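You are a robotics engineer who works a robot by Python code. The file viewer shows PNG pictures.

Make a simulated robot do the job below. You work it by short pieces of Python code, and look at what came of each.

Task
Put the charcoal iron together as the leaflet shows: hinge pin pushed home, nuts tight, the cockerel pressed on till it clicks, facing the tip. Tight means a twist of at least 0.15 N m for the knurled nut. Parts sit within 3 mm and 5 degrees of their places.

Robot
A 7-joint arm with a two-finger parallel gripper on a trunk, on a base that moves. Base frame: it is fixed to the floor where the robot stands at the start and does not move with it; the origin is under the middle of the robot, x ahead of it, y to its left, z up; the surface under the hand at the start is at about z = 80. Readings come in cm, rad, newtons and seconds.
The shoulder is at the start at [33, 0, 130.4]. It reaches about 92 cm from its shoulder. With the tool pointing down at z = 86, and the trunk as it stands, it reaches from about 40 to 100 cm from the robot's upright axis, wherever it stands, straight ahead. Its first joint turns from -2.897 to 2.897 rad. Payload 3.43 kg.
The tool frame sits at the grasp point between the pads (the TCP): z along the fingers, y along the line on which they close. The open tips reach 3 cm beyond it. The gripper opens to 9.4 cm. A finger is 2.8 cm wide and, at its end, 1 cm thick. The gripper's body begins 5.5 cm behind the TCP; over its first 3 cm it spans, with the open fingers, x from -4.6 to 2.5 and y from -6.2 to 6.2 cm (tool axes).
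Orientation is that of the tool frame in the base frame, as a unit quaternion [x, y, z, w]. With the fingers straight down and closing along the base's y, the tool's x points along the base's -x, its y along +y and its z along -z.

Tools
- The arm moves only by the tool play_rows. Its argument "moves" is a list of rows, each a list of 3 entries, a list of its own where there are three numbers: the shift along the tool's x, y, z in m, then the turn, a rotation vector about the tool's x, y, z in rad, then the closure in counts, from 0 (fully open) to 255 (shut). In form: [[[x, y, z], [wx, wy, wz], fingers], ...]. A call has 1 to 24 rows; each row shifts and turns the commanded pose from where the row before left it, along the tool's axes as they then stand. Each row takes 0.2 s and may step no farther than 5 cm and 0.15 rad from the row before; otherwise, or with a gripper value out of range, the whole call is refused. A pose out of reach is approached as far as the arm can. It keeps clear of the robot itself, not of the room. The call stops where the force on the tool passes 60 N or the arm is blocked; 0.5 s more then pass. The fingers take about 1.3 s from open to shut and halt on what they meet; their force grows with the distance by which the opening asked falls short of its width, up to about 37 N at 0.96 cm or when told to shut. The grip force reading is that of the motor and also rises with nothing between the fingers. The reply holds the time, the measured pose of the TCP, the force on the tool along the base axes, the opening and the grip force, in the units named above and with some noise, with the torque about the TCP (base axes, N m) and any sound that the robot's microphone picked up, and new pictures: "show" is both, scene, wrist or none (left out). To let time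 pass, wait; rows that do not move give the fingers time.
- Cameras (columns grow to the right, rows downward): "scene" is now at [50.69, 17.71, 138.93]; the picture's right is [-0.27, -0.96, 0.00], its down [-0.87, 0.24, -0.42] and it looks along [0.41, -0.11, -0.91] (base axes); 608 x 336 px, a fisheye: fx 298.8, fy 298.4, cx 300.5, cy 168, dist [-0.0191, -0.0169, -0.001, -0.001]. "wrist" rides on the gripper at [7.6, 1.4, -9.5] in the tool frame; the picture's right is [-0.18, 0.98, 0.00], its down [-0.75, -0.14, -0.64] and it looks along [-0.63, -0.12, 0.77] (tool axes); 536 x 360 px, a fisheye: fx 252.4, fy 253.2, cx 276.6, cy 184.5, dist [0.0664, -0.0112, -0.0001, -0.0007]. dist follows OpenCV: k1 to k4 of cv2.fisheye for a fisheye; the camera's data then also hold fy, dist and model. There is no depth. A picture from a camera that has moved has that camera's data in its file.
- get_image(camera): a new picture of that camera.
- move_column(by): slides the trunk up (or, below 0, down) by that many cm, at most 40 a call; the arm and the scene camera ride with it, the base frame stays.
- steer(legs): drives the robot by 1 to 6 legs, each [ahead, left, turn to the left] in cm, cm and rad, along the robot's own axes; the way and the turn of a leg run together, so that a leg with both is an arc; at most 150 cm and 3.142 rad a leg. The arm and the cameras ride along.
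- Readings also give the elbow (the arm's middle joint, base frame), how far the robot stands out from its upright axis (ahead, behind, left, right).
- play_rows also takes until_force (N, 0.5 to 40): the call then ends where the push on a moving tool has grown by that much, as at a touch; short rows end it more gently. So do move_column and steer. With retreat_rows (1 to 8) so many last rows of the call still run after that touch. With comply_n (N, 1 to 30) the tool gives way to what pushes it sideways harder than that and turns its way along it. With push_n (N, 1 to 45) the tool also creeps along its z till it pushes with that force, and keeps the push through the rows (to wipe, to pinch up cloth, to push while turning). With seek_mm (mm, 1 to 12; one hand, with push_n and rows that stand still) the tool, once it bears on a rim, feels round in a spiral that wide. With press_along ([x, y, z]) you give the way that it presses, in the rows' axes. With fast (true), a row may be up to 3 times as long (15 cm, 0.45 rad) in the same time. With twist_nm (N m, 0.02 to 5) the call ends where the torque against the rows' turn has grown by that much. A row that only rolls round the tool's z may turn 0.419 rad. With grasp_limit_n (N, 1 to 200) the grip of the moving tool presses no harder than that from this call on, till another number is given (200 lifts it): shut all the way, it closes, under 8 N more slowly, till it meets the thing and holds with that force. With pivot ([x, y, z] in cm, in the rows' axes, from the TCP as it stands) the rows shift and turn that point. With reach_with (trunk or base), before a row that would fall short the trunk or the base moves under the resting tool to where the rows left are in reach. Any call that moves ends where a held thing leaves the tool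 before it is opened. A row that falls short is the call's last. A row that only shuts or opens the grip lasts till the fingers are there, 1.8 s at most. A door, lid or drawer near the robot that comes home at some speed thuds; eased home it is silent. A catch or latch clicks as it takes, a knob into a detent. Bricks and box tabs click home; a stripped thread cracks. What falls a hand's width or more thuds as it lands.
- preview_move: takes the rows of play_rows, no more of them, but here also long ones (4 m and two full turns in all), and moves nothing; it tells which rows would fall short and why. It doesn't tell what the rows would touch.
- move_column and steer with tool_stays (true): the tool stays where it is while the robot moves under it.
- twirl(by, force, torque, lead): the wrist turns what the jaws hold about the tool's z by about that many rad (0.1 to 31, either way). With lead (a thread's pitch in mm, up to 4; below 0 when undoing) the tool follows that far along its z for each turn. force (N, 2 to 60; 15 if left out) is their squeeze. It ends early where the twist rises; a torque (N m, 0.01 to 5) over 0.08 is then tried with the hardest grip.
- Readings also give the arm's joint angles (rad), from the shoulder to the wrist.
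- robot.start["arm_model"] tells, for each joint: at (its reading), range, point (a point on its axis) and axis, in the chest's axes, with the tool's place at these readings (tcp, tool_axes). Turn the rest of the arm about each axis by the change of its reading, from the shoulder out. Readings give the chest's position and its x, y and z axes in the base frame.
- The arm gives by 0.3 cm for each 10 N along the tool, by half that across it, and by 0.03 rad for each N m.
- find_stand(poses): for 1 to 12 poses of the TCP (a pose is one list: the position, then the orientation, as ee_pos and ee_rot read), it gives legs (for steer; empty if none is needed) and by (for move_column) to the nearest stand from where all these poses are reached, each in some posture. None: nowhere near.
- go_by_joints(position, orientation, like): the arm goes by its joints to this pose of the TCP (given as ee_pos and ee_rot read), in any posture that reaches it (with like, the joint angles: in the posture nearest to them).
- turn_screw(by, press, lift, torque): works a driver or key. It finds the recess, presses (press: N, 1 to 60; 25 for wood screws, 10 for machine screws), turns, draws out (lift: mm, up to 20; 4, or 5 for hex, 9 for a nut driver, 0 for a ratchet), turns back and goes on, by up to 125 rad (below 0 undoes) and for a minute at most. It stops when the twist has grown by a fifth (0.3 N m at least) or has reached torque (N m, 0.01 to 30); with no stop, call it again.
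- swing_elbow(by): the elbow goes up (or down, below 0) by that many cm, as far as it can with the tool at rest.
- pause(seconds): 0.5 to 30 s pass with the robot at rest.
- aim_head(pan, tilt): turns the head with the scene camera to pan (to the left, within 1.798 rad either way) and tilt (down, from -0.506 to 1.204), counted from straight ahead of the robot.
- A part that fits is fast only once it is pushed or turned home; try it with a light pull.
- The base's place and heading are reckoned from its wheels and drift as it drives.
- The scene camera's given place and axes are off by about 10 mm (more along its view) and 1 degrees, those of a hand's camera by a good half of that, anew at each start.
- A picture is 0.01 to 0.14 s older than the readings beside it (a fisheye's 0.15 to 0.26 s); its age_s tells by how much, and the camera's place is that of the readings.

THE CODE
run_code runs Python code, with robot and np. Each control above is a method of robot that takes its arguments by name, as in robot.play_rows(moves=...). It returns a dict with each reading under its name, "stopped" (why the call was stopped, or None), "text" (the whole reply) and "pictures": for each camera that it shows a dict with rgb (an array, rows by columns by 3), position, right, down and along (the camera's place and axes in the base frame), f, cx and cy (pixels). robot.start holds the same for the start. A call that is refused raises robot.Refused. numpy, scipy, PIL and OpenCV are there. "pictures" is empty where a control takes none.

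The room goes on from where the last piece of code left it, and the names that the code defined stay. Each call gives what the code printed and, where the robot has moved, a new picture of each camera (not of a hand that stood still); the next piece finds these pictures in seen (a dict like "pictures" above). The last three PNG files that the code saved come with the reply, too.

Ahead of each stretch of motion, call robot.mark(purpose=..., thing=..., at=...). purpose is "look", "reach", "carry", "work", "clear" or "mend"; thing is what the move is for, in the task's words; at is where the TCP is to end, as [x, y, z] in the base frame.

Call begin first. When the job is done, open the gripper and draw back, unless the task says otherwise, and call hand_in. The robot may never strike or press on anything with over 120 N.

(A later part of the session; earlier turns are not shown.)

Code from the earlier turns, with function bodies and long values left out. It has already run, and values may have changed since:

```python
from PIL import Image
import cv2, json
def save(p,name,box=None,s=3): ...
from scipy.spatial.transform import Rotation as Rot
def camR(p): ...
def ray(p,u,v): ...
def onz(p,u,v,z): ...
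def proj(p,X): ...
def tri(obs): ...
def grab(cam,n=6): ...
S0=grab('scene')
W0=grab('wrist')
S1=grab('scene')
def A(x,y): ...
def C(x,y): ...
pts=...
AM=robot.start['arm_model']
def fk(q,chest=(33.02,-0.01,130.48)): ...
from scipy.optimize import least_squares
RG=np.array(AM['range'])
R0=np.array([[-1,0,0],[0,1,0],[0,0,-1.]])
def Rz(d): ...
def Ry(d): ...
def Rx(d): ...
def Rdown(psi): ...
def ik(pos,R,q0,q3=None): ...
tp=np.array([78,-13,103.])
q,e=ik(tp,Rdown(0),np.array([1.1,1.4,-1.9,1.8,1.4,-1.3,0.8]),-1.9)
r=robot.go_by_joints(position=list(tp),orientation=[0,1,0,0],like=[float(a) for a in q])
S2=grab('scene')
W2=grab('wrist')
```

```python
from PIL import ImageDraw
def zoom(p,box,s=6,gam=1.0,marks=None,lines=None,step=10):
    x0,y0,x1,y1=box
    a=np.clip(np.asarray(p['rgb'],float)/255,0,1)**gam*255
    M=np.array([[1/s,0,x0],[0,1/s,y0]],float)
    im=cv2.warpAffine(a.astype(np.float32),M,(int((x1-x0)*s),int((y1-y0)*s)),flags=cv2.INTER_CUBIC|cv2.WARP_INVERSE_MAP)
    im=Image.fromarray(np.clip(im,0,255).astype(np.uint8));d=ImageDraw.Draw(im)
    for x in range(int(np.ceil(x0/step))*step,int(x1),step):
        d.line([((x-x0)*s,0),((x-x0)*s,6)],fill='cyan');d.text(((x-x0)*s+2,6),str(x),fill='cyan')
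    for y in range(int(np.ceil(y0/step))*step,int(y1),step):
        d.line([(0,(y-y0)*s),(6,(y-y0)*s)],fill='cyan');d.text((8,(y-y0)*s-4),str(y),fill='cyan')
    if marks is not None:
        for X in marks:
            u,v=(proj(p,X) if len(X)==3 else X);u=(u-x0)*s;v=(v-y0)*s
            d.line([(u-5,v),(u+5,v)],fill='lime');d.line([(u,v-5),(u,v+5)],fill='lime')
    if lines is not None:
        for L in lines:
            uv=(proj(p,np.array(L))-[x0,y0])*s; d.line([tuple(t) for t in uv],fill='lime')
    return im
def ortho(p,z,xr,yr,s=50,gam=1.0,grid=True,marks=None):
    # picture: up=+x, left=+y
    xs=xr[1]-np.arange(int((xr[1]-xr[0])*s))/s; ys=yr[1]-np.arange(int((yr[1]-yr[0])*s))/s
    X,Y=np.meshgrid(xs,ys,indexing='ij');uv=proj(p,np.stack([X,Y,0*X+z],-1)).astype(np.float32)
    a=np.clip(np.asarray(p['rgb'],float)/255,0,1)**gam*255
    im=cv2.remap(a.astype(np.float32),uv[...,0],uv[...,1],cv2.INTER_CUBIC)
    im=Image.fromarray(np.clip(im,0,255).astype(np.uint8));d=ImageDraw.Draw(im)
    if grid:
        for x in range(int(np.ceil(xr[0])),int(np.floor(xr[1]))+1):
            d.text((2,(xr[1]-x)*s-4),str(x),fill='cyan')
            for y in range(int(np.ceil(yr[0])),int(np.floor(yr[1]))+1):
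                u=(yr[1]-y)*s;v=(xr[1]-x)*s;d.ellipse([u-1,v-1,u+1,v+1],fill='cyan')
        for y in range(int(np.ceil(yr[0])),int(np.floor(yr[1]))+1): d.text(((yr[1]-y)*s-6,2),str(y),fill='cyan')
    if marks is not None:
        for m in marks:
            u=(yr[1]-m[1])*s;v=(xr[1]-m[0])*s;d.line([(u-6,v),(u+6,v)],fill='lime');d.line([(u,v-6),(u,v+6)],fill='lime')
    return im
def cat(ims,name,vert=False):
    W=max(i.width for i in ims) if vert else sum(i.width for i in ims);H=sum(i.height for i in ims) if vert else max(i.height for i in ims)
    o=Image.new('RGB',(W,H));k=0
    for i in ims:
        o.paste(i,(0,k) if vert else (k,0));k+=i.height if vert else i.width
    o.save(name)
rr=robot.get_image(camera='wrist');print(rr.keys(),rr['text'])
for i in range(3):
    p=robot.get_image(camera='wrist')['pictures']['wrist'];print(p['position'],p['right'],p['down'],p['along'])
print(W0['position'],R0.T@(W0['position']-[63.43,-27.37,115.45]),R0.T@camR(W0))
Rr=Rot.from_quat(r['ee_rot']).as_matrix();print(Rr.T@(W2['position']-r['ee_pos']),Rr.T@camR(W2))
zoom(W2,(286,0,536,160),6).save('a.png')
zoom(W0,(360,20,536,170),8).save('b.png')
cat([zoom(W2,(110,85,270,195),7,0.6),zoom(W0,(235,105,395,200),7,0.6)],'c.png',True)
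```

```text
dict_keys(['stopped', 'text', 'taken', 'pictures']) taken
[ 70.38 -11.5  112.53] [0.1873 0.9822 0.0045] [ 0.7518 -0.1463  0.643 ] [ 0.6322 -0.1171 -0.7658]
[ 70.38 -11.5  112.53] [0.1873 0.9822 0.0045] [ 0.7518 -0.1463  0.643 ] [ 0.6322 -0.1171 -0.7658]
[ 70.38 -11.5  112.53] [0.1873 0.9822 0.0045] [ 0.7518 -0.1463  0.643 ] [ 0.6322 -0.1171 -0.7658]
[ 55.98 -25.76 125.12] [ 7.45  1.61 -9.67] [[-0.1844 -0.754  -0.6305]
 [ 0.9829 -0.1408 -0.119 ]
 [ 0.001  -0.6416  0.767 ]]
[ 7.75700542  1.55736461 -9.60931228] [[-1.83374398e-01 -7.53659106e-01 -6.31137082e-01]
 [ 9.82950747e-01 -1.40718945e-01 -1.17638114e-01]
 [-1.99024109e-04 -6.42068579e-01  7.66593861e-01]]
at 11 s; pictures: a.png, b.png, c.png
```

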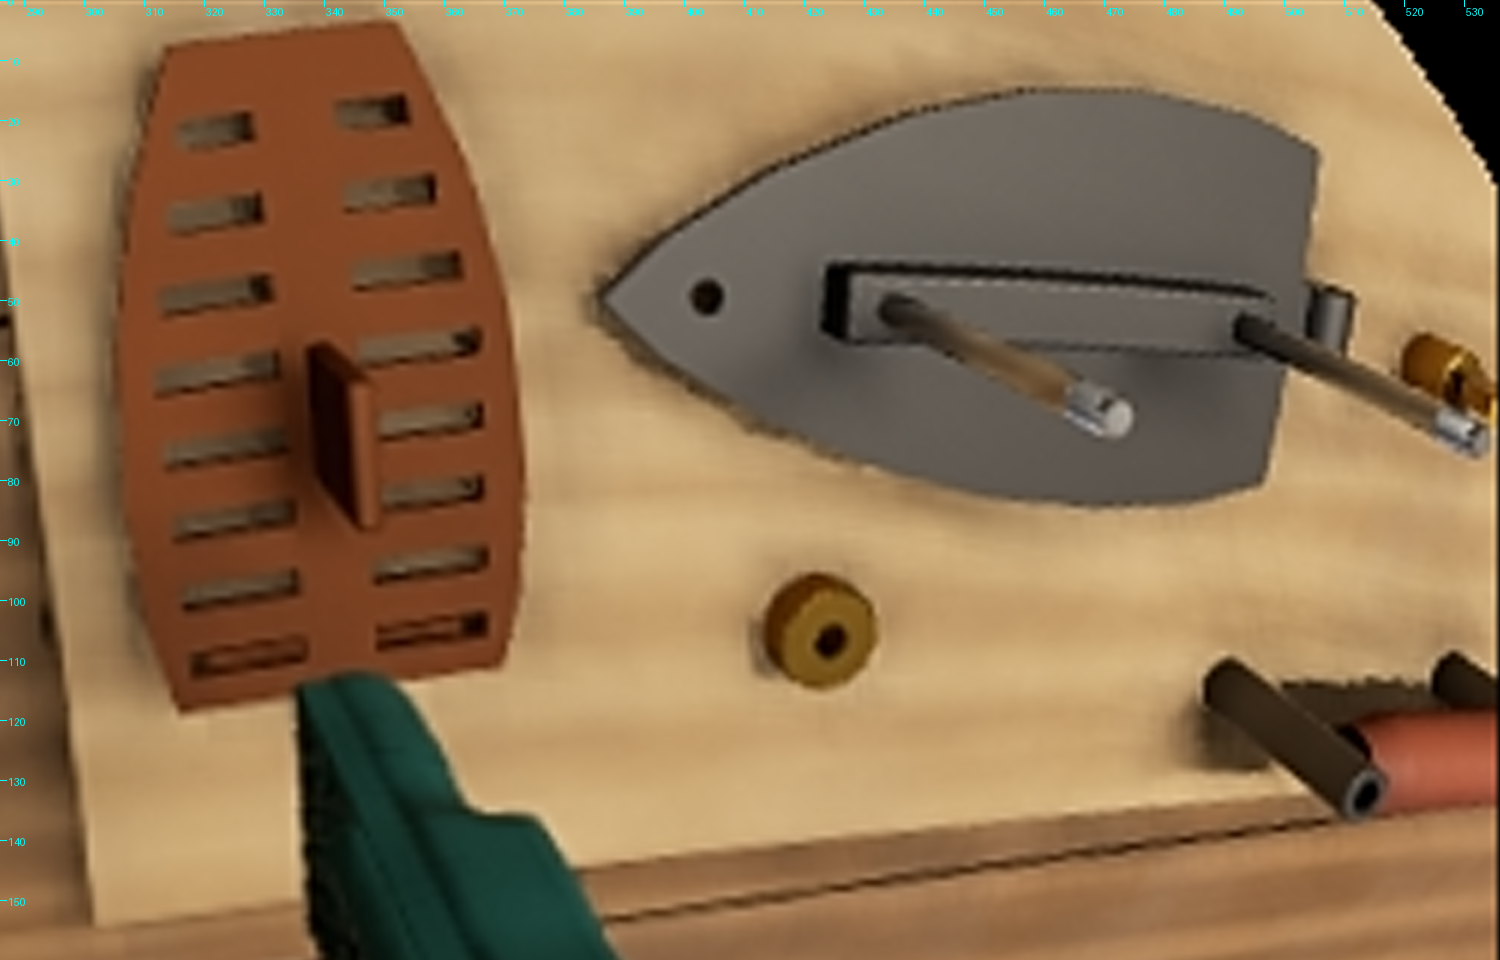

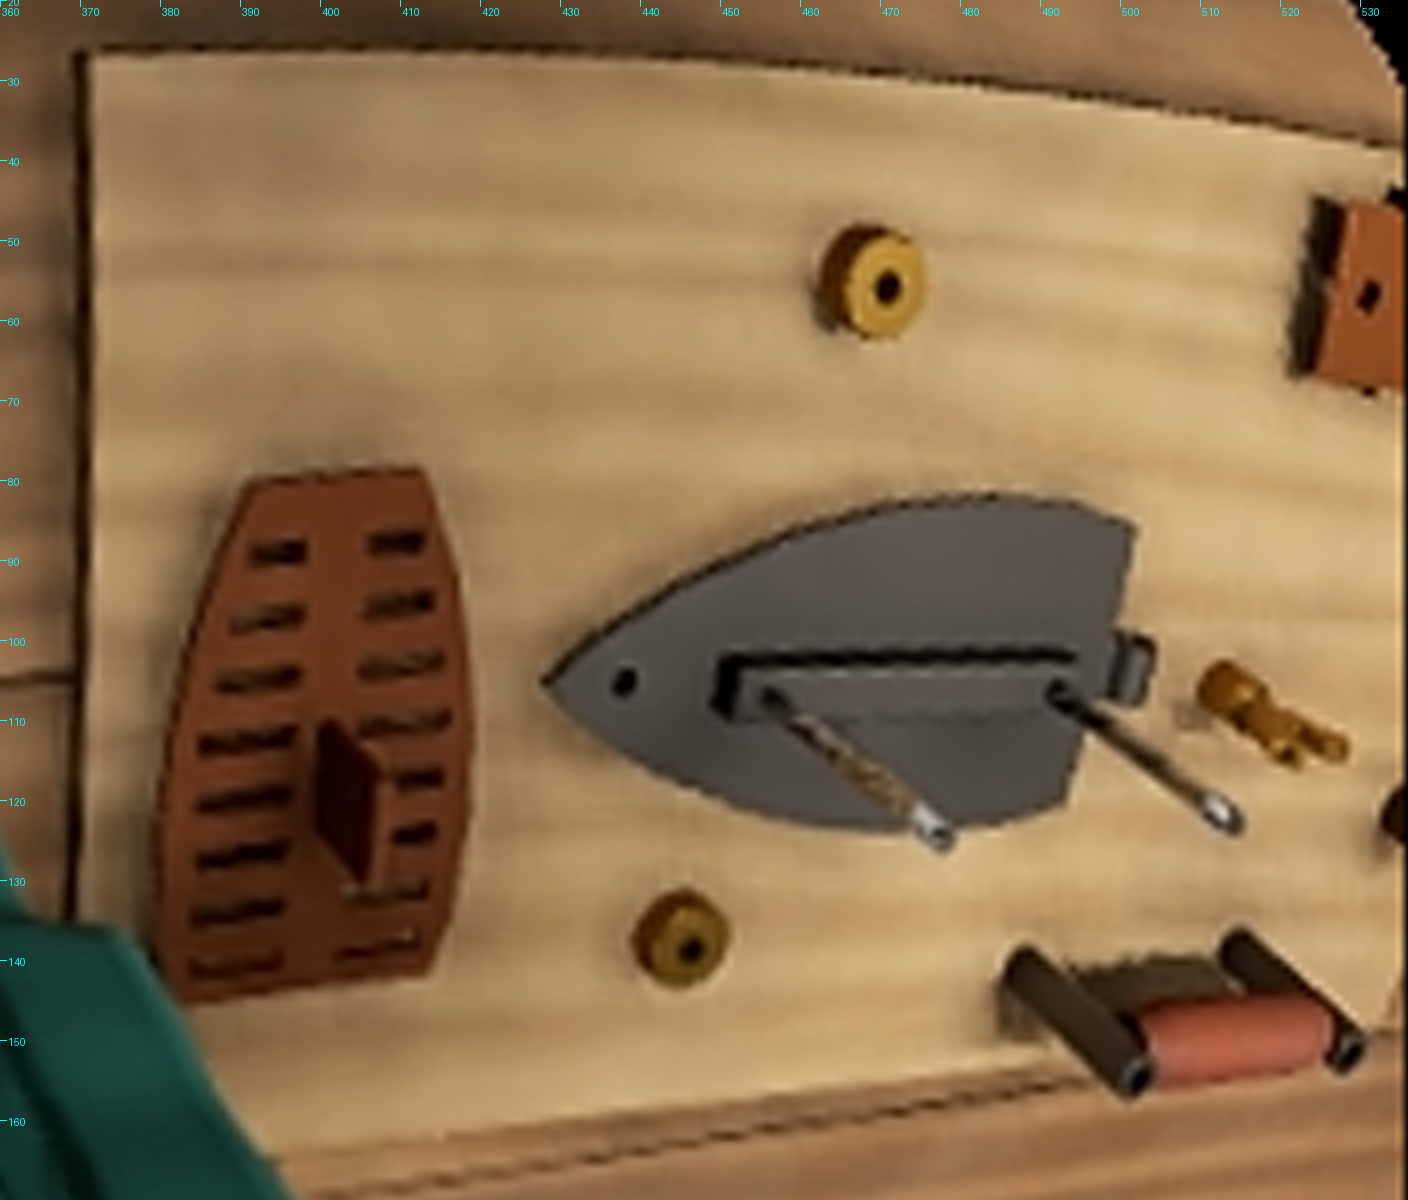

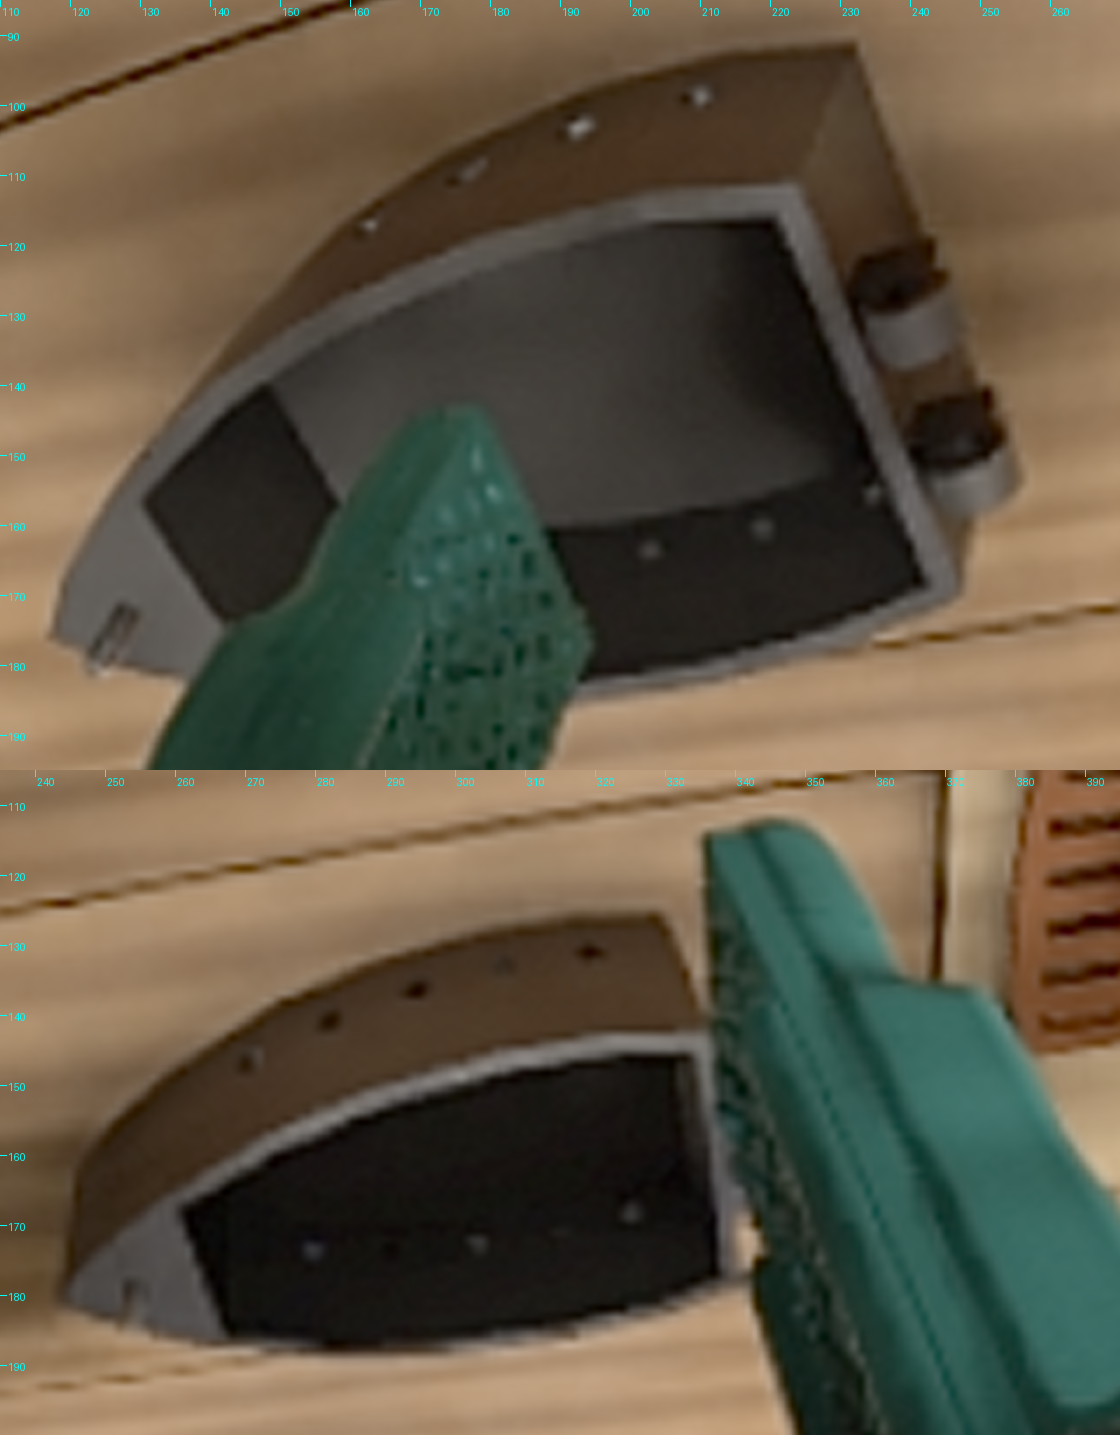

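```python
print(fk(r['joint angles'],r['chest position'])[0], r['ee_pos'])
print(fk(robot.start['joint angles'],robot.start['chest position'])[0], robot.start['ee_pos'])
r2=robot.pause(seconds=0.5);print(r2['text'])
print(robot.get_image(camera='wrist')['pictures']['wrist']['position'])
W0['r']=robot.start;W2['r']=r
zoom(S0,(150,100,290,270),8).save('a.png')
zoom(S0,(280,80,440,230),8).save('b.png')
zoom(S2,(270,190,460,336),7,0.7).save('c.png')
```

```text
[ 78.02827233 -13.00983877 102.97690713] [78.15, -13.05, 102.93]
[ 63.47329038 -27.34286326 115.57659571] [63.43, -27.37, 115.45]
time_s: 11.2
ee_pos: [78.13, -13.06, 102.93]
ee_rot: [0.002, 1.0, 0.002, 0.001]
ft_force: [-0.2, 0.2, 0.4]
mean force: [-0.2, 0.03, 0.45]
torque: [-0.02, -0.01, 0.01]
opening: 9.41
grasp_force: 0.1
joint angles: [1.15, 1.696, -1.866, 2.105, 1.531, -1.248, 0.944]
elbow: [51.46, -32.06, 133.68]
trunk travel left (down, up): [-49.9, 11.1]
robot x, y, heading: [0.07, -0.26, 0.002]
stands out: [83.0, 45.0, 29.0, 40.2]
chest position: [33.01, -0.07, 130.31]
chest axes: [[1.0, 0.0, -0.0002], [0.0, 1.0, 0.0001], [0.0002, -0.0001, 1.0]]
head pan, tilt: [-0.3, 0.749]
[ 70.37 -11.51 112.53]
at 11 s; pictures: scene, wrist, a.png, b.png, c.png
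```

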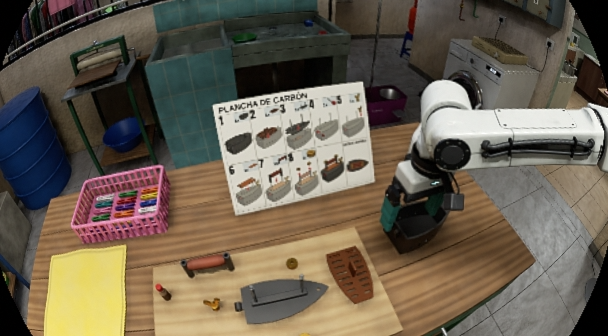

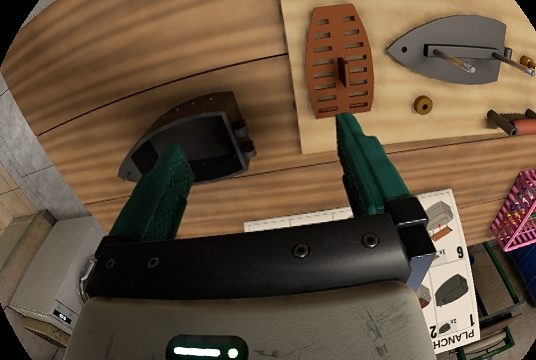

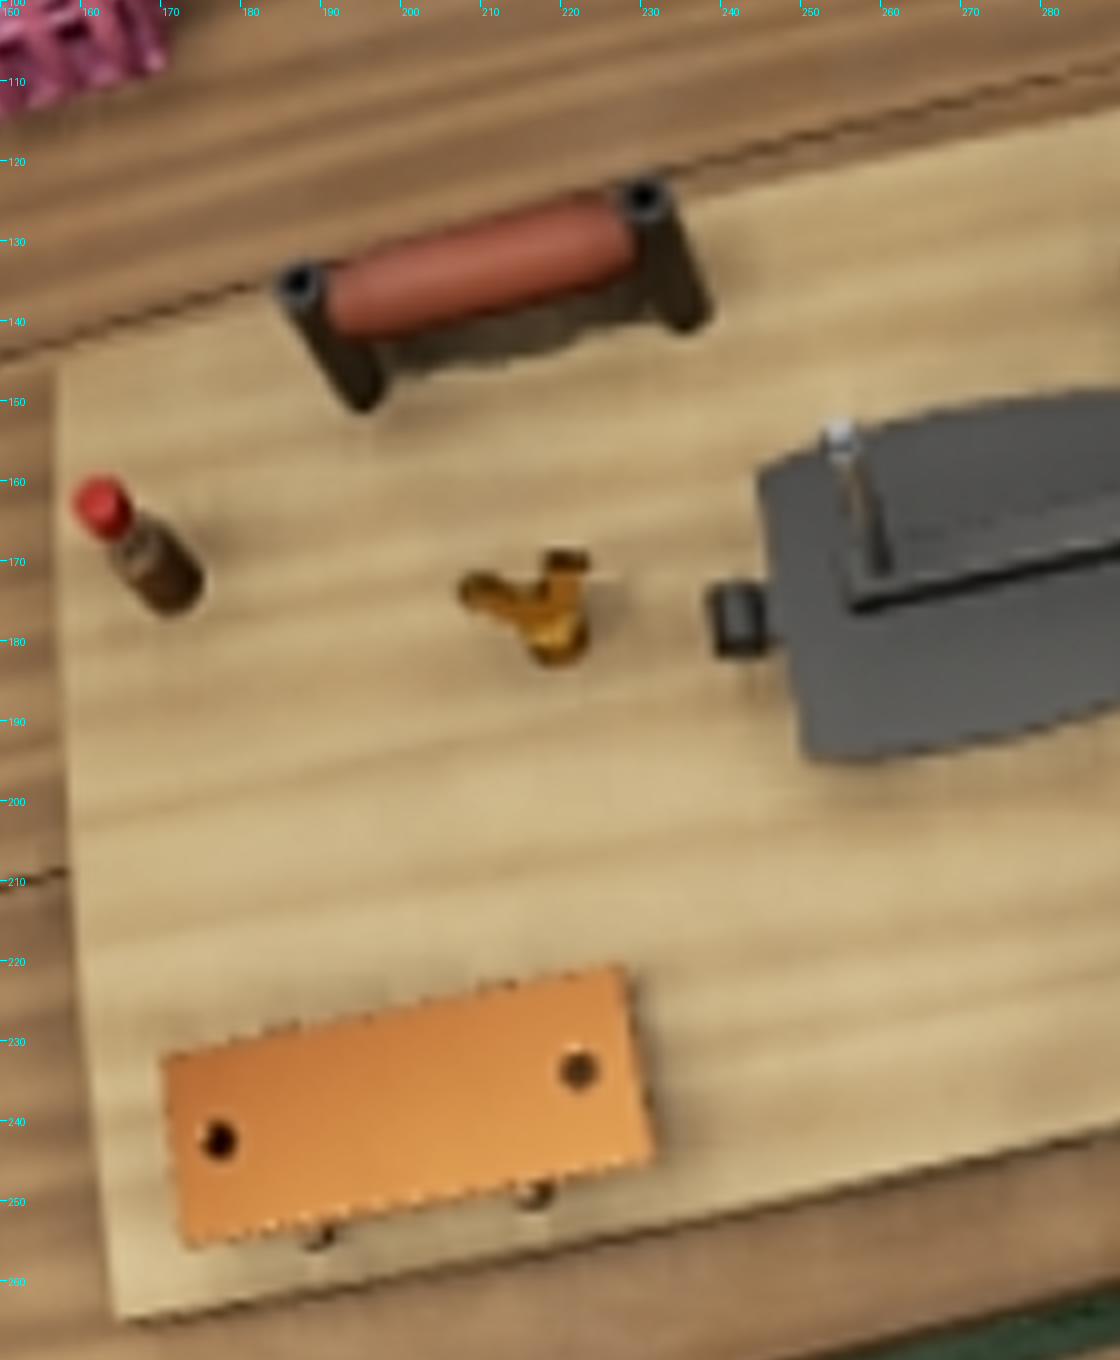

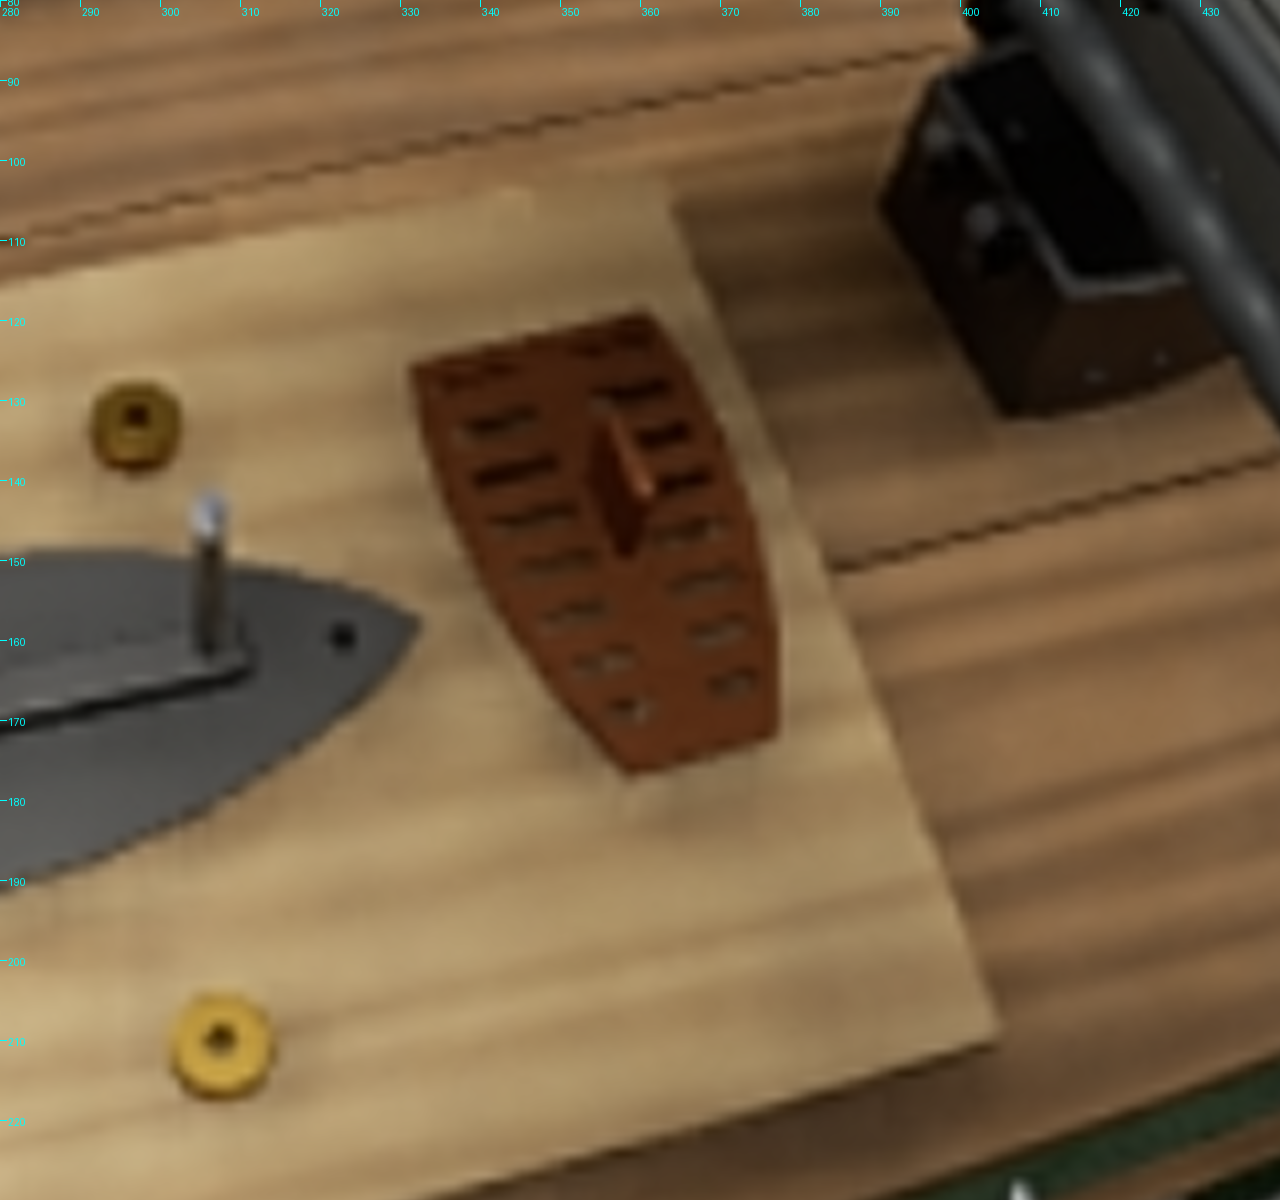

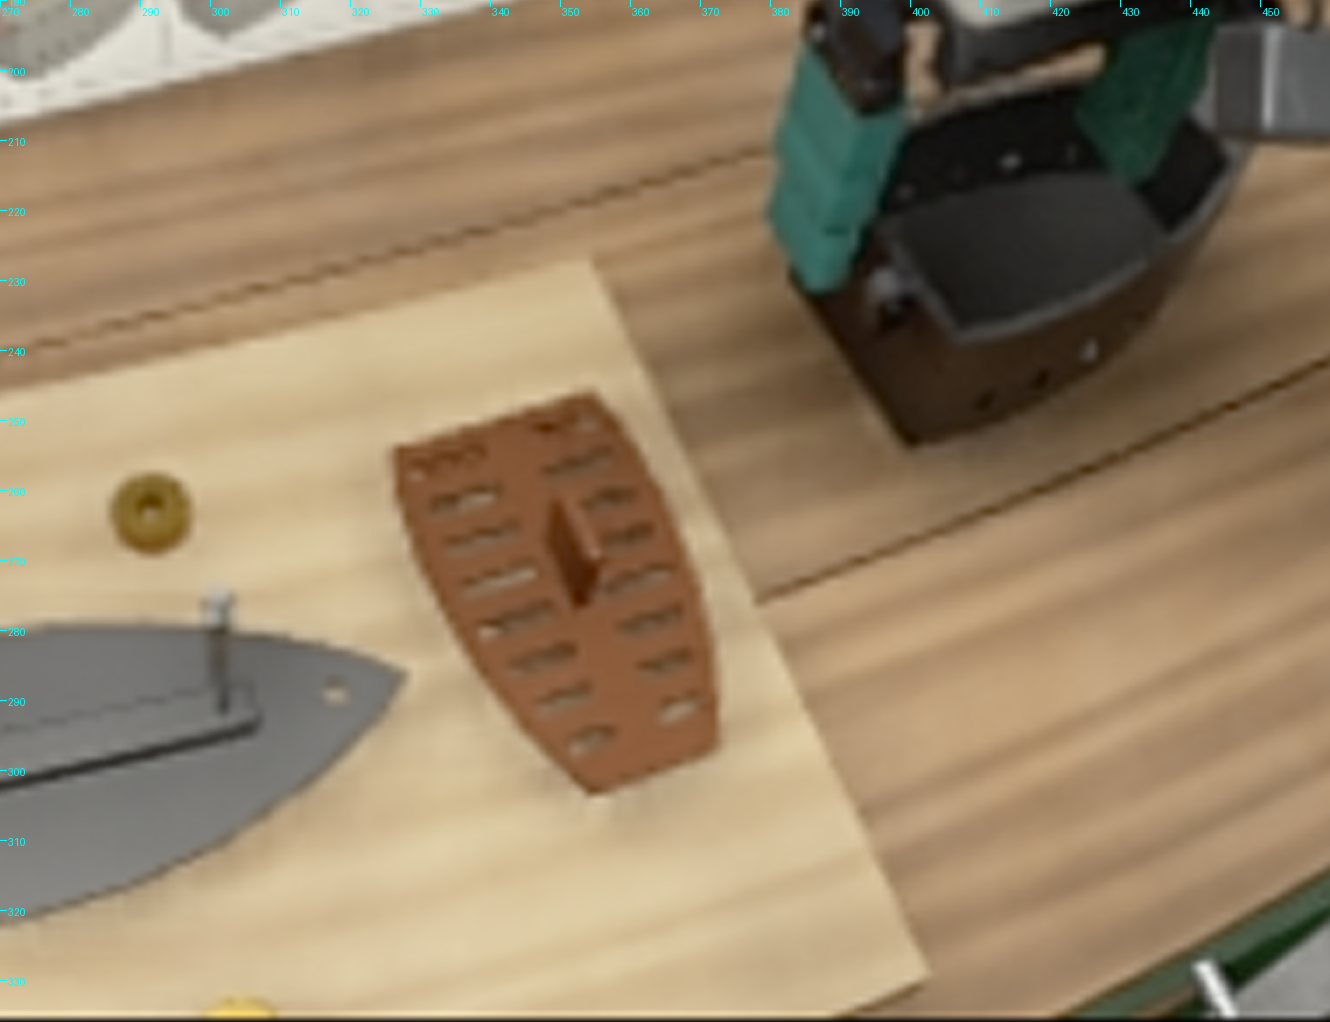

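```python
V={'S0':S0,'S2':S2,'W0':W0,'W2':W2}
OBS={}
def add(view,org,s,d):
    for k,(x,y) in d.items(): OBS.setdefault(k,{})[view]=(org[0]+x/s,org[1]+y/s)
add('W2',(286,0),6,{'g_nr':(165,46),'g_nl':(398,21),'g_fr':(180,713),'g_fl':(504,666),'lidtip':(602,300),'lidhole':(708,297),'lidN':(1321,152),'lidF':(1264,484),'studF':(1118,417),'studR':(1477,441),'nut2':(831,639),'hR':(1366,793),'board_fr':(96,926),'finN':(364,383),'finF':(371,528),'ribN':(850,276)})
add('W0',(360,20),8,{'g_nr':(250,484),'g_nl':(422,467),'g_fl':(430,976),'lidtip':(543,685),'lidhole':(625,682),'lidN':(1138,528),'lidF':(1066,803),'studF':(943,836),'studR':(1229,820),'nut2':(691,949),'nut1':(887,286),'hR':(1136,1077),'hL':(1350,1052),'board_nr':(92,55),'shR':(1369,295),'finN':(386,770),'finF':(375,886),'ribN':(742,668)})
add('W2',(110,85),7,{'b_botN':(856,43),'b_topN':(798,184),'b_inN':(777,218),'b_inF':(928,584),'b_topF':(959,595),'b_tip':(50,637),'b_frN':(142,501),'v1':(701,96),'v2':(581,126),'v3':(467,172),'v4':(369,225),'postb':(126,613)})
add('W0',(235,105-110),7,{'b_botN':(660,914),'b_inN':(694,1053),'b_inF':(720,1273),'b_tip':(60,1300),'b_frN':(180,1211),'v1':(590,951),'v2':(504,965),'v3':(416,989),'v4':(329,1020),'postb':(131,1288)})
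add('S0',(150,100),8,{'hR':(644,196),'hL':(298,281),'studR':(839,433),'lidN':(806,757),'lidF':(757,471),'shR':(579,1070),'shL':(219,1140),'pintop':(97,497)})
add('S0',(280,80),8,{'nut2':(136,416),'nut1':(221,1038),'studF':(209,505),'lidhole':(342,636),'lidtip':(422,621),'g_nl':(630,775),'g_nr':(779,734),'g_fl':(409,366),'g_fr':(649,309),'board_nr':(1000,1040),'board_fr':(661,172),'b_botN':(1005,418),'b_topN':(1066,294),'b_inN':(1072,276),'b_inF':(948,80)})
add('S2',(270,190),7,{'nut2':(150,506),'studF':(218,603),'lidhole':(334,690),'lidtip':(409,673),'g_nl':(594,795),'g_nr':(720,747),'g_fl':(391,449),'g_fr':(594,389),'board_nr':(929,975),'board_fr':(589,256),'b_botN':(908,448),'b_topN':(957,341),'b_inN':(962,326)})
TOOLOBS=[]
def corr(p,c,e=None):
    R=camR(p);U,_,Vt=np.linalg.svd(R);R=U@Vt
    if e is not None: c=c+e
    q=dict(p);q['position']=np.array(p['position'])+R@c[:3];R2=R@Rot.from_rotvec(c[3:6]).as_matrix()
    q['right'],q['down'],q['along']=R2.T;return q
CAL={'S':np.zeros(6),'W':np.zeros(6)};PT={};CV={}
def BA(extra=None,verbose=True):
    global CV
    names=[k for k in OBS if len(set(v if v[0]=='W' else 'S' for v in OBS[k]))>=2];vs=sorted({v for k in names for v in OBS[k]})
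    X0=[PT[k] if k in PT else tri([(V[v],*uv) for v,uv in OBS[k].items()])[0] for k in names]
    x0=np.r_[CAL['S'],CAL['W'],np.zeros(6*len(vs)),np.ravel(X0)]
    idx={v:[i for i,k in enumerate(names) if v in OBS[k]] for v in vs};uv={v:np.array([OBS[names[i]][v] for i in idx[v]]) for v in vs}
    def un(x): return {'S':x[:6],'W':x[6:12]},x[12:12+6*len(vs)].reshape(-1,6),x[12+6*len(vs):].reshape(-1,3)
    def f(x):
        c,e,X=un(x);o=[c['S']/[1,1,1.5,.017,.017,.017],c['W']/[.5,.5,.7,.01,.01,.01],(e/[.04,.04,.04,.0015,.0015,.0015]).ravel()]
        for j,v in enumerate(vs): o.append(((proj(corr(V[v],c[v[0]],e[j]),X[idx[v]])-uv[v])/0.4).ravel())
        if extra: o.append(extra(c,dict(zip(names,X))))
        return np.concatenate(o)
    s=least_squares(f,x0,loss='soft_l1',f_scale=2.0,x_scale='jac');c,e,X=un(s.x);CAL.update(c)
    sd=np.sqrt(np.diag(np.linalg.pinv(s.jac.T@s.jac)))
    for j,v in enumerate(vs): CV[v]=corr(V[v],c[v[0]],e[j])
    for i,k in enumerate(names):
        PT[k]=X[i]
        if verbose is True or (verbose and any(k.startswith(t) for t in verbose)): print(k,X[i].round(2),un(sd)[2][i].round(2),'err',max((round(float(np.linalg.norm(proj(CV[v],X[i])-u)),1),v) for v,u in OBS[k].items()))
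    print('S',c['S'].round(3),'\nW',c['W'].round(3),sd[6:12].round(3),'cost',round(s.cost,1),len(s.fun)-len(s.x))
np.set_printoptions(suppress=True,linewidth=160)
BA()
```

```text
g_nr [71.56 -6.95 81.76] [0.48 0.51 0.47] err (0.3, 'W0')
g_nl [71.54 -2.48 81.75] [0.48 0.51 0.48] err (0.2, 'S2')
g_fr [85.57 -8.47 81.94] [0.51 0.52 0.53] err (0.2, 'S2')
g_fl [85.6  -0.9  81.87] [0.5  0.52 0.51] err (0.6, 'W0')
lidtip [77.49  1.44 81.76] [0.49 0.52 0.49] err (0.3, 'S0')
lidhole [77.56  3.81 81.89] [0.49 0.52 0.49] err (0.4, 'S2')
lidN [73.88 20.68 81.94] [0.48 0.54 0.52] err (0.5, 'S0')
lidF [82.34 20.28 82.04] [0.5  0.54 0.52] err (0.2, 'W0')
studF [77.67  7.68 90.58] [0.47 0.51 0.46] err (0.4, 'S2')
studR [78.08 17.63 90.5 ] [0.47 0.52 0.48] err (0.4, 'W0')
nut2 [85.79  7.37 82.08] [0.5  0.52 0.51] err (0.3, 'W2')
hR [88.57 21.43 87.11] [0.5  0.54 0.51] err (0.3, 'W2')
board_fr [ 91.32 -11.1   81.21] [0.56 0.52 0.61] err (1.5, 'S0')
finN [77.87 -4.5  84.81] [0.48 0.52 0.56] err (0.6, 'W0')
finF [80.55 -4.71 85.41] [0.49 0.52 0.55] err (0.1, 'W0')
ribN [76.98  6.68 82.82] [0.49 0.57 0.61] err (0.3, 'W0')
nut1 [67.37 10.19 82.12] [0.48 0.53 0.51] err (0.3, 'S0')
hL [88.94 31.42 87.08] [0.53 0.57 0.56] err (0.0, 'W0')
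board_nr [ 61.79 -10.11  80.75] [0.47 0.52 0.46] err (0.5, 'S0')
shR [66.84 28.08 82.39] [0.48 0.56 0.56] err (0.1, 'W0')
b_botN [ 80.23 -18.97  79.92] [0.5  0.52 0.5 ] err (0.5, 'W2')
b_topN [ 80.21 -18.86  86.79] [0.49 0.52 0.55] err (0.3, 'S0')
b_inN [ 80.73 -19.39  86.75] [0.48 0.51 0.47] err (0.4, 'S0')
b_inF [ 88.46 -18.97  86.56] [0.5  0.52 0.5 ] err (0.5, 'W0')
b_tip [ 85.6  -37.59  86.84] [0.51 0.52 0.53] err (0.2, 'W2')
b_frN [ 83.15 -33.52  86.79] [0.5  0.52 0.51] err (0.2, 'W0')
v1 [ 79.8  -21.41  82.33] [0.5  0.52 0.5 ] err (0.1, 'W2')
v2 [ 79.79 -23.82  82.38] [0.5  0.52 0.5 ] err (0.0, 'W2')
v3 [ 80.07 -26.33  82.45] [0.5  0.52 0.5 ] err (0.1, 'W0')
v4 [ 80.66 -28.87  82.28] [0.51 0.52 0.51] err (0.2, 'W0')
postb [ 85.56 -35.5   86.72] [0.51 0.52 0.52] err (0.2, 'W0')
S [ 1.241 -0.27  -0.768  0.011  0.002  0.004] 
W [ 0.253  0.032 -0.461 -0.002  0.003  0.005] [0.487 0.402 0.418 0.006 0.004 0.005] cost 24.0 85
at 11 s; pictures: none, as the robot has not moved
```

```python
def TR(r): return np.array(r['ee_pos'],float),Rot.from_quat(r['ee_rot']).as_matrix()
p,R=TR(W2['r'])
L=[]
for sy in(-1,1):
    L.append([p+R@np.array(t) for t in [(1.4,sy*4.705,-3),(1.4,sy*4.705,0),(1.4,sy*4.705,3),(0,sy*4.705,3),(-1.4,sy*4.705,3),(-1.4,sy*4.705,0),(-1.4,sy*4.705,-3)]])
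cat([zoom(CV['W2'],(90,130,210,280),6,0.6,lines=L),zoom(CV['W2'],(310,100,440,250),6,0.6,lines=L)],'a.png')
zoom(CV['S2'],(370,160,470,250),10,0.6,lines=L).save('b.png')
cat([ortho(CV['W2'],81.8,(70,87),(-10,1),50),ortho(CV['W2'],85.0,(70,87),(-10,1),50),ortho(CV['S0'],85.0,(70,87),(-10,1),50)],'c.png')
```

```text
at 11 s; pictures: a.png, b.png, c.png
```

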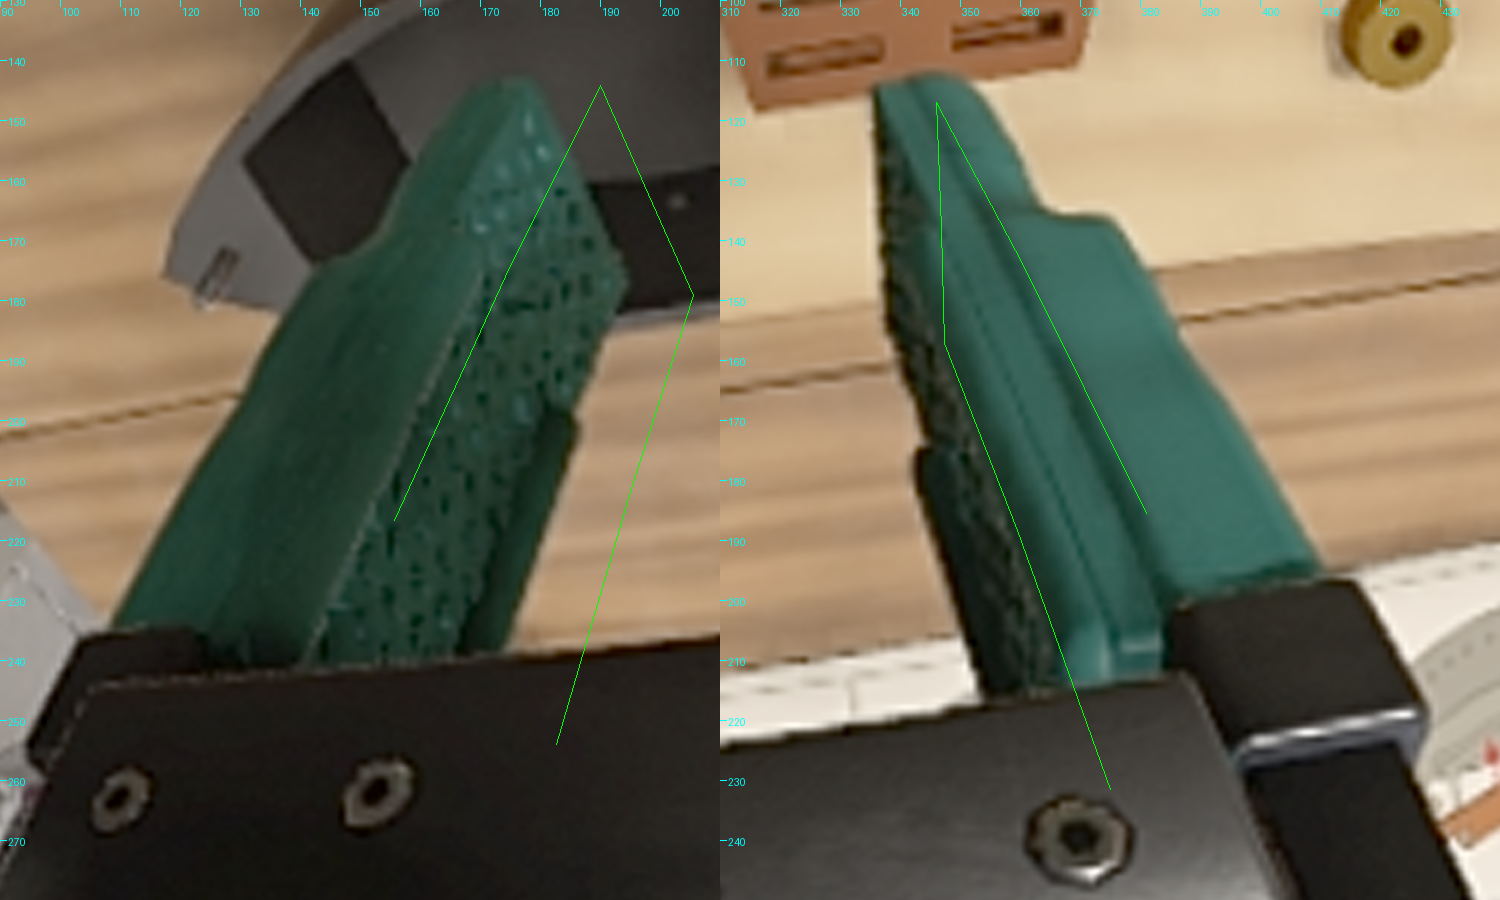

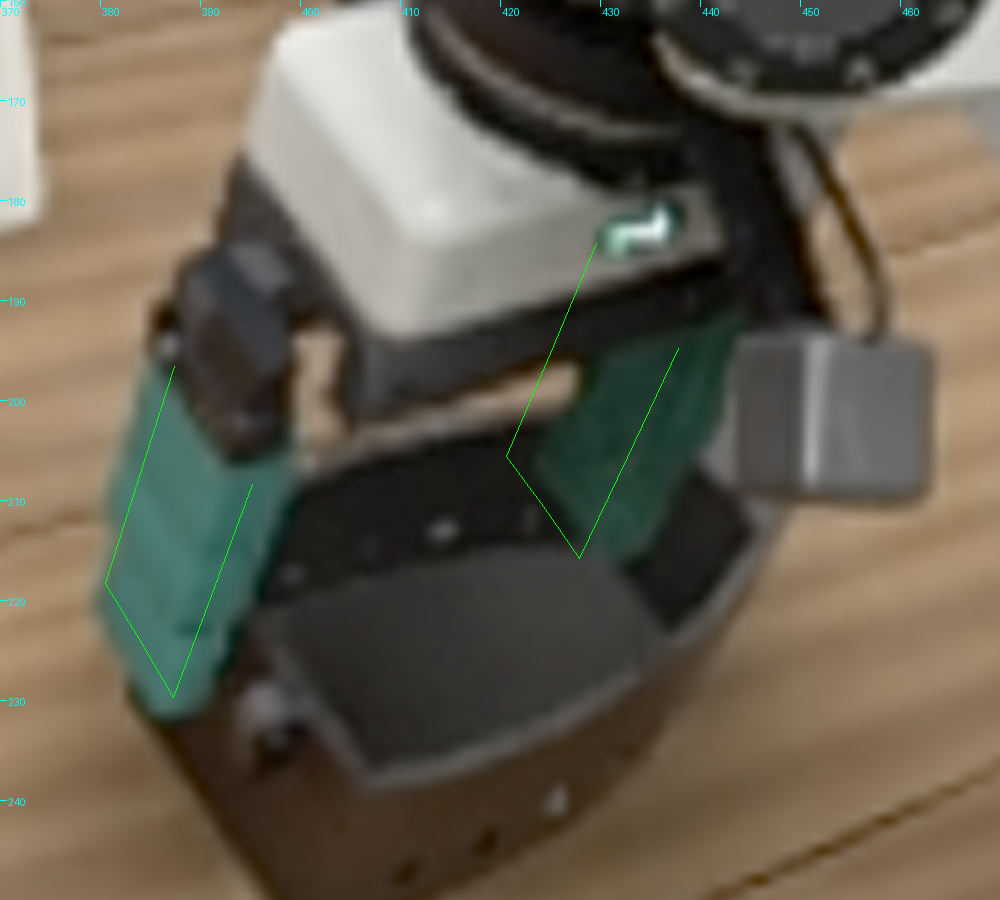

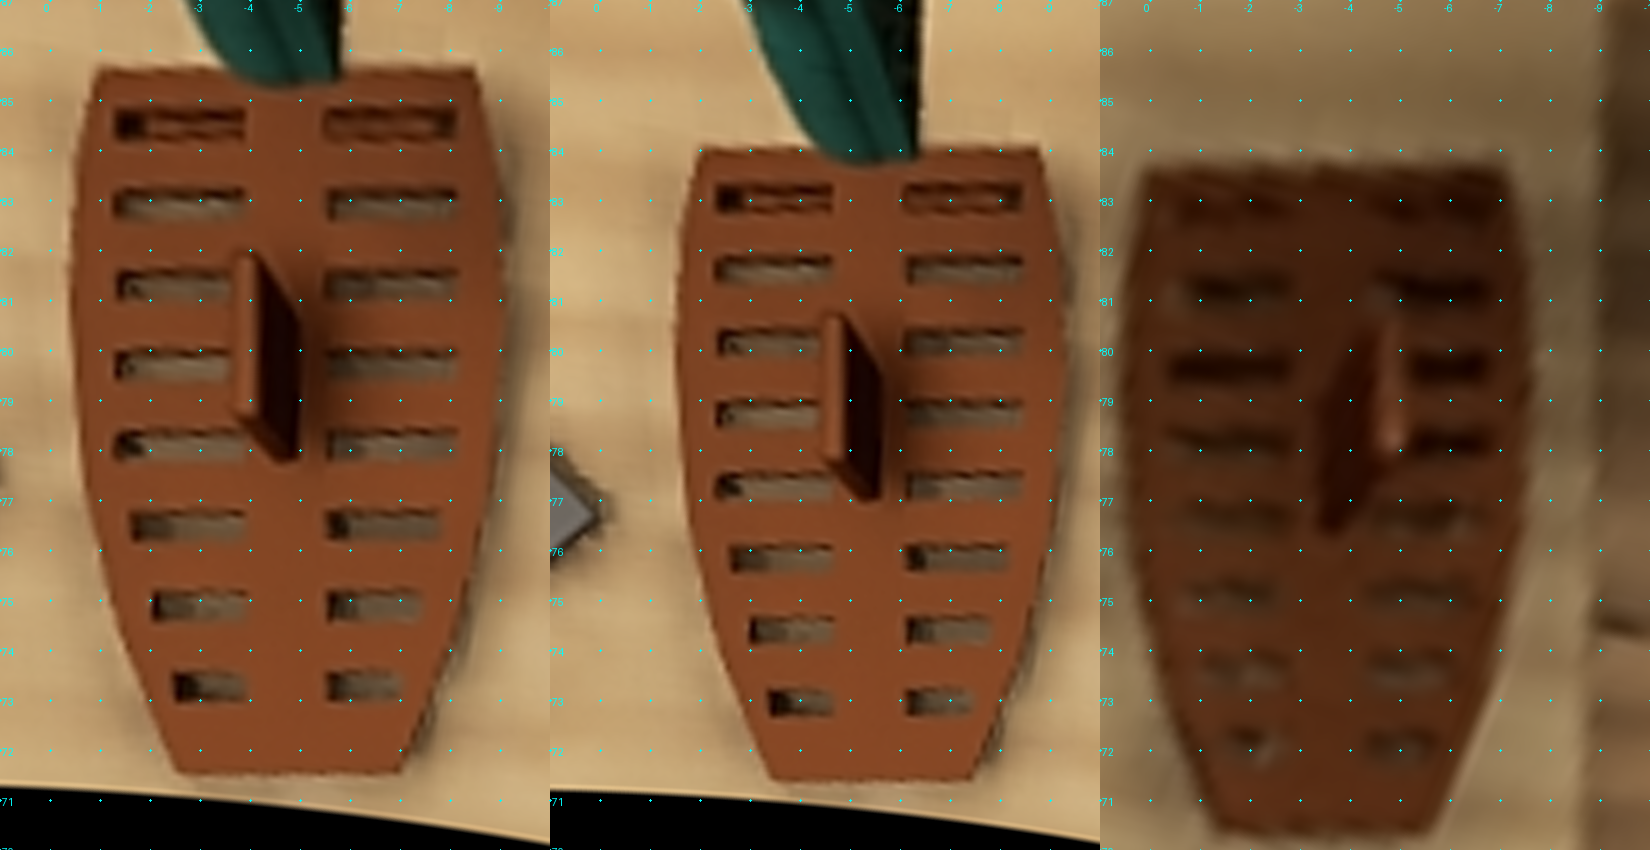

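```python
def orth(R):
    U,_,Vt=np.linalg.svd(R);return U@Vt
RC=orth(np.array([[-0.1838,-0.7538,-0.6308],[0.9829,-0.1408,-0.1180],[0,-0.6418,0.7668]]));PC=np.array([7.6,1.4,-9.5])
def camtool(w):
    R=orth(camR(w))@RC.T;return np.array(w['position'])-R@PC,R
WT=dict(W2);WT['position']=PC;WT['right'],WT['down'],WT['along']=RC.T
TOOLOBS=[((1.4,-4.705,3),(178.5,142),1.5),((-1.4,-4.705,3),(195.5,177),1.5),((1.4,4.705,3),(335,113.5),1.5),((-1.4,4.705,3),(337.5,155),1.5)]
def extra(c,P):
    w=corr(WT,c['W']);o=[(proj(w,X)-uv)/s for X,uv,s in TOOLOBS]
    for grp in [('g_nr','g_nl','g_fr','g_fl'),('nut1','nut2'),('b_inN','b_inF','b_frN','b_tip')]:
        z=np.array([P[k][2] for k in grp]);o.append((z-z.mean())/0.03)
    return np.concatenate(o)
BA(extra)
def getpose():
    return camtool(robot.get_image(camera='wrist')['pictures']['wrist'])
print(getpose())
cat([ortho(CV['W2'],PT['b_inN'][2],(78,91),(-38,-15),60,0.6),ortho(CV['W0'],PT['b_inN'][2],(78,91),(-38,-15),60,0.6)],'a.png',True)
```

```text
g_nr [71.7  -6.14 81.92] [0.14 0.12 0.22] err (0.4, 'S2')
g_nl [71.68 -1.67 81.92] [0.14 0.13 0.22] err (0.2, 'W0')
g_fr [85.77 -7.65 81.92] [0.18 0.12 0.22] err (0.2, 'S0')
g_fl [85.77 -0.07 81.92] [0.18 0.13 0.22] err (0.6, 'W0')
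lidtip [77.63  2.25 81.89] [0.16 0.14 0.24] err (0.2, 'S2')
lidhole [77.7   4.62 82.02] [0.16 0.14 0.24] err (0.4, 'S2')
lidN [74.01 21.47 82.11] [0.19 0.21 0.28] err (0.5, 'S0')
lidF [82.46 21.08 82.2 ] [0.21 0.21 0.28] err (0.2, 'W0')
studF [77.81  8.47 90.72] [0.15 0.15 0.21] err (0.5, 'S2')
studR [78.21 18.41 90.66] [0.18 0.2  0.24] err (0.4, 'W0')
nut2 [85.9   8.18 82.23] [0.2  0.16 0.24] err (0.3, 'W2')
hR [88.69 22.22 87.27] [0.23 0.22 0.27] err (0.3, 'W2')
board_fr [ 91.47 -10.26  81.28] [0.29 0.13 0.39] err (1.5, 'S0')
finN [78.01 -3.68 84.93] [0.18 0.14 0.37] err (0.6, 'W0')
finF [80.69 -3.9  85.53] [0.19 0.14 0.36] err (0.1, 'W0')
ribN [77.12  7.49 82.96] [0.2  0.28 0.44] err (0.3, 'W0')
nut1 [67.52 11.   82.24] [0.16 0.18 0.25] err (0.3, 'W0')
hL [89.06 32.21 87.26] [0.28 0.27 0.33] err (0.0, 'W0')
board_nr [61.95 -9.29 80.88] [0.14 0.14 0.25] err (0.5, 'S0')
shR [66.98 28.86 82.59] [0.2  0.25 0.34] err (0.1, 'W0')
b_botN [ 80.39 -18.13  79.99] [0.17 0.12 0.26] err (0.5, 'W2')
b_topN [ 80.37 -18.04  86.86] [0.19 0.15 0.36] err (0.2, 'S2')
b_inN [ 80.91 -18.57  86.78] [0.14 0.1  0.19] err (0.3, 'S0')
b_inF [ 88.51 -18.11  86.78] [0.17 0.11 0.2 ] err (0.6, 'W0')
b_tip [ 85.81 -36.81  86.78] [0.19 0.15 0.2 ] err (0.2, 'W2')
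b_frN [ 83.34 -32.72  86.78] [0.17 0.13 0.2 ] err (0.2, 'W0')
v1 [ 79.96 -20.58  82.4 ] [0.17 0.12 0.27] err (0.1, 'W2')
v2 [ 79.95 -22.98  82.43] [0.17 0.12 0.26] err (0.0, 'W2')
v3 [ 80.24 -25.49  82.49] [0.17 0.13 0.26] err (0.1, 'W0')
v4 [ 80.83 -28.03  82.31] [0.18 0.14 0.26] err (0.2, 'W0')
postb [ 85.74 -34.68  86.73] [0.19 0.15 0.25] err (0.2, 'W0')
S [ 0.604 -0.331 -0.878  0.01  -0.001  0.004] 
W [ 1.028  0.103 -0.491 -0.002  0.005  0.005] [0.074 0.082 0.142 0.004 0.003 0.004] cost 26.5 103
(array([ 77.98436969, -12.90230254, 103.04038105]), array([[-0.99998877,  0.00422657,  0.00214445],
       [ 0.00423554,  0.99998223,  0.00419607],
       [-0.00212667,  0.00420511, -0.9999889 ]]))
at 11 s; pictures: a.png
```

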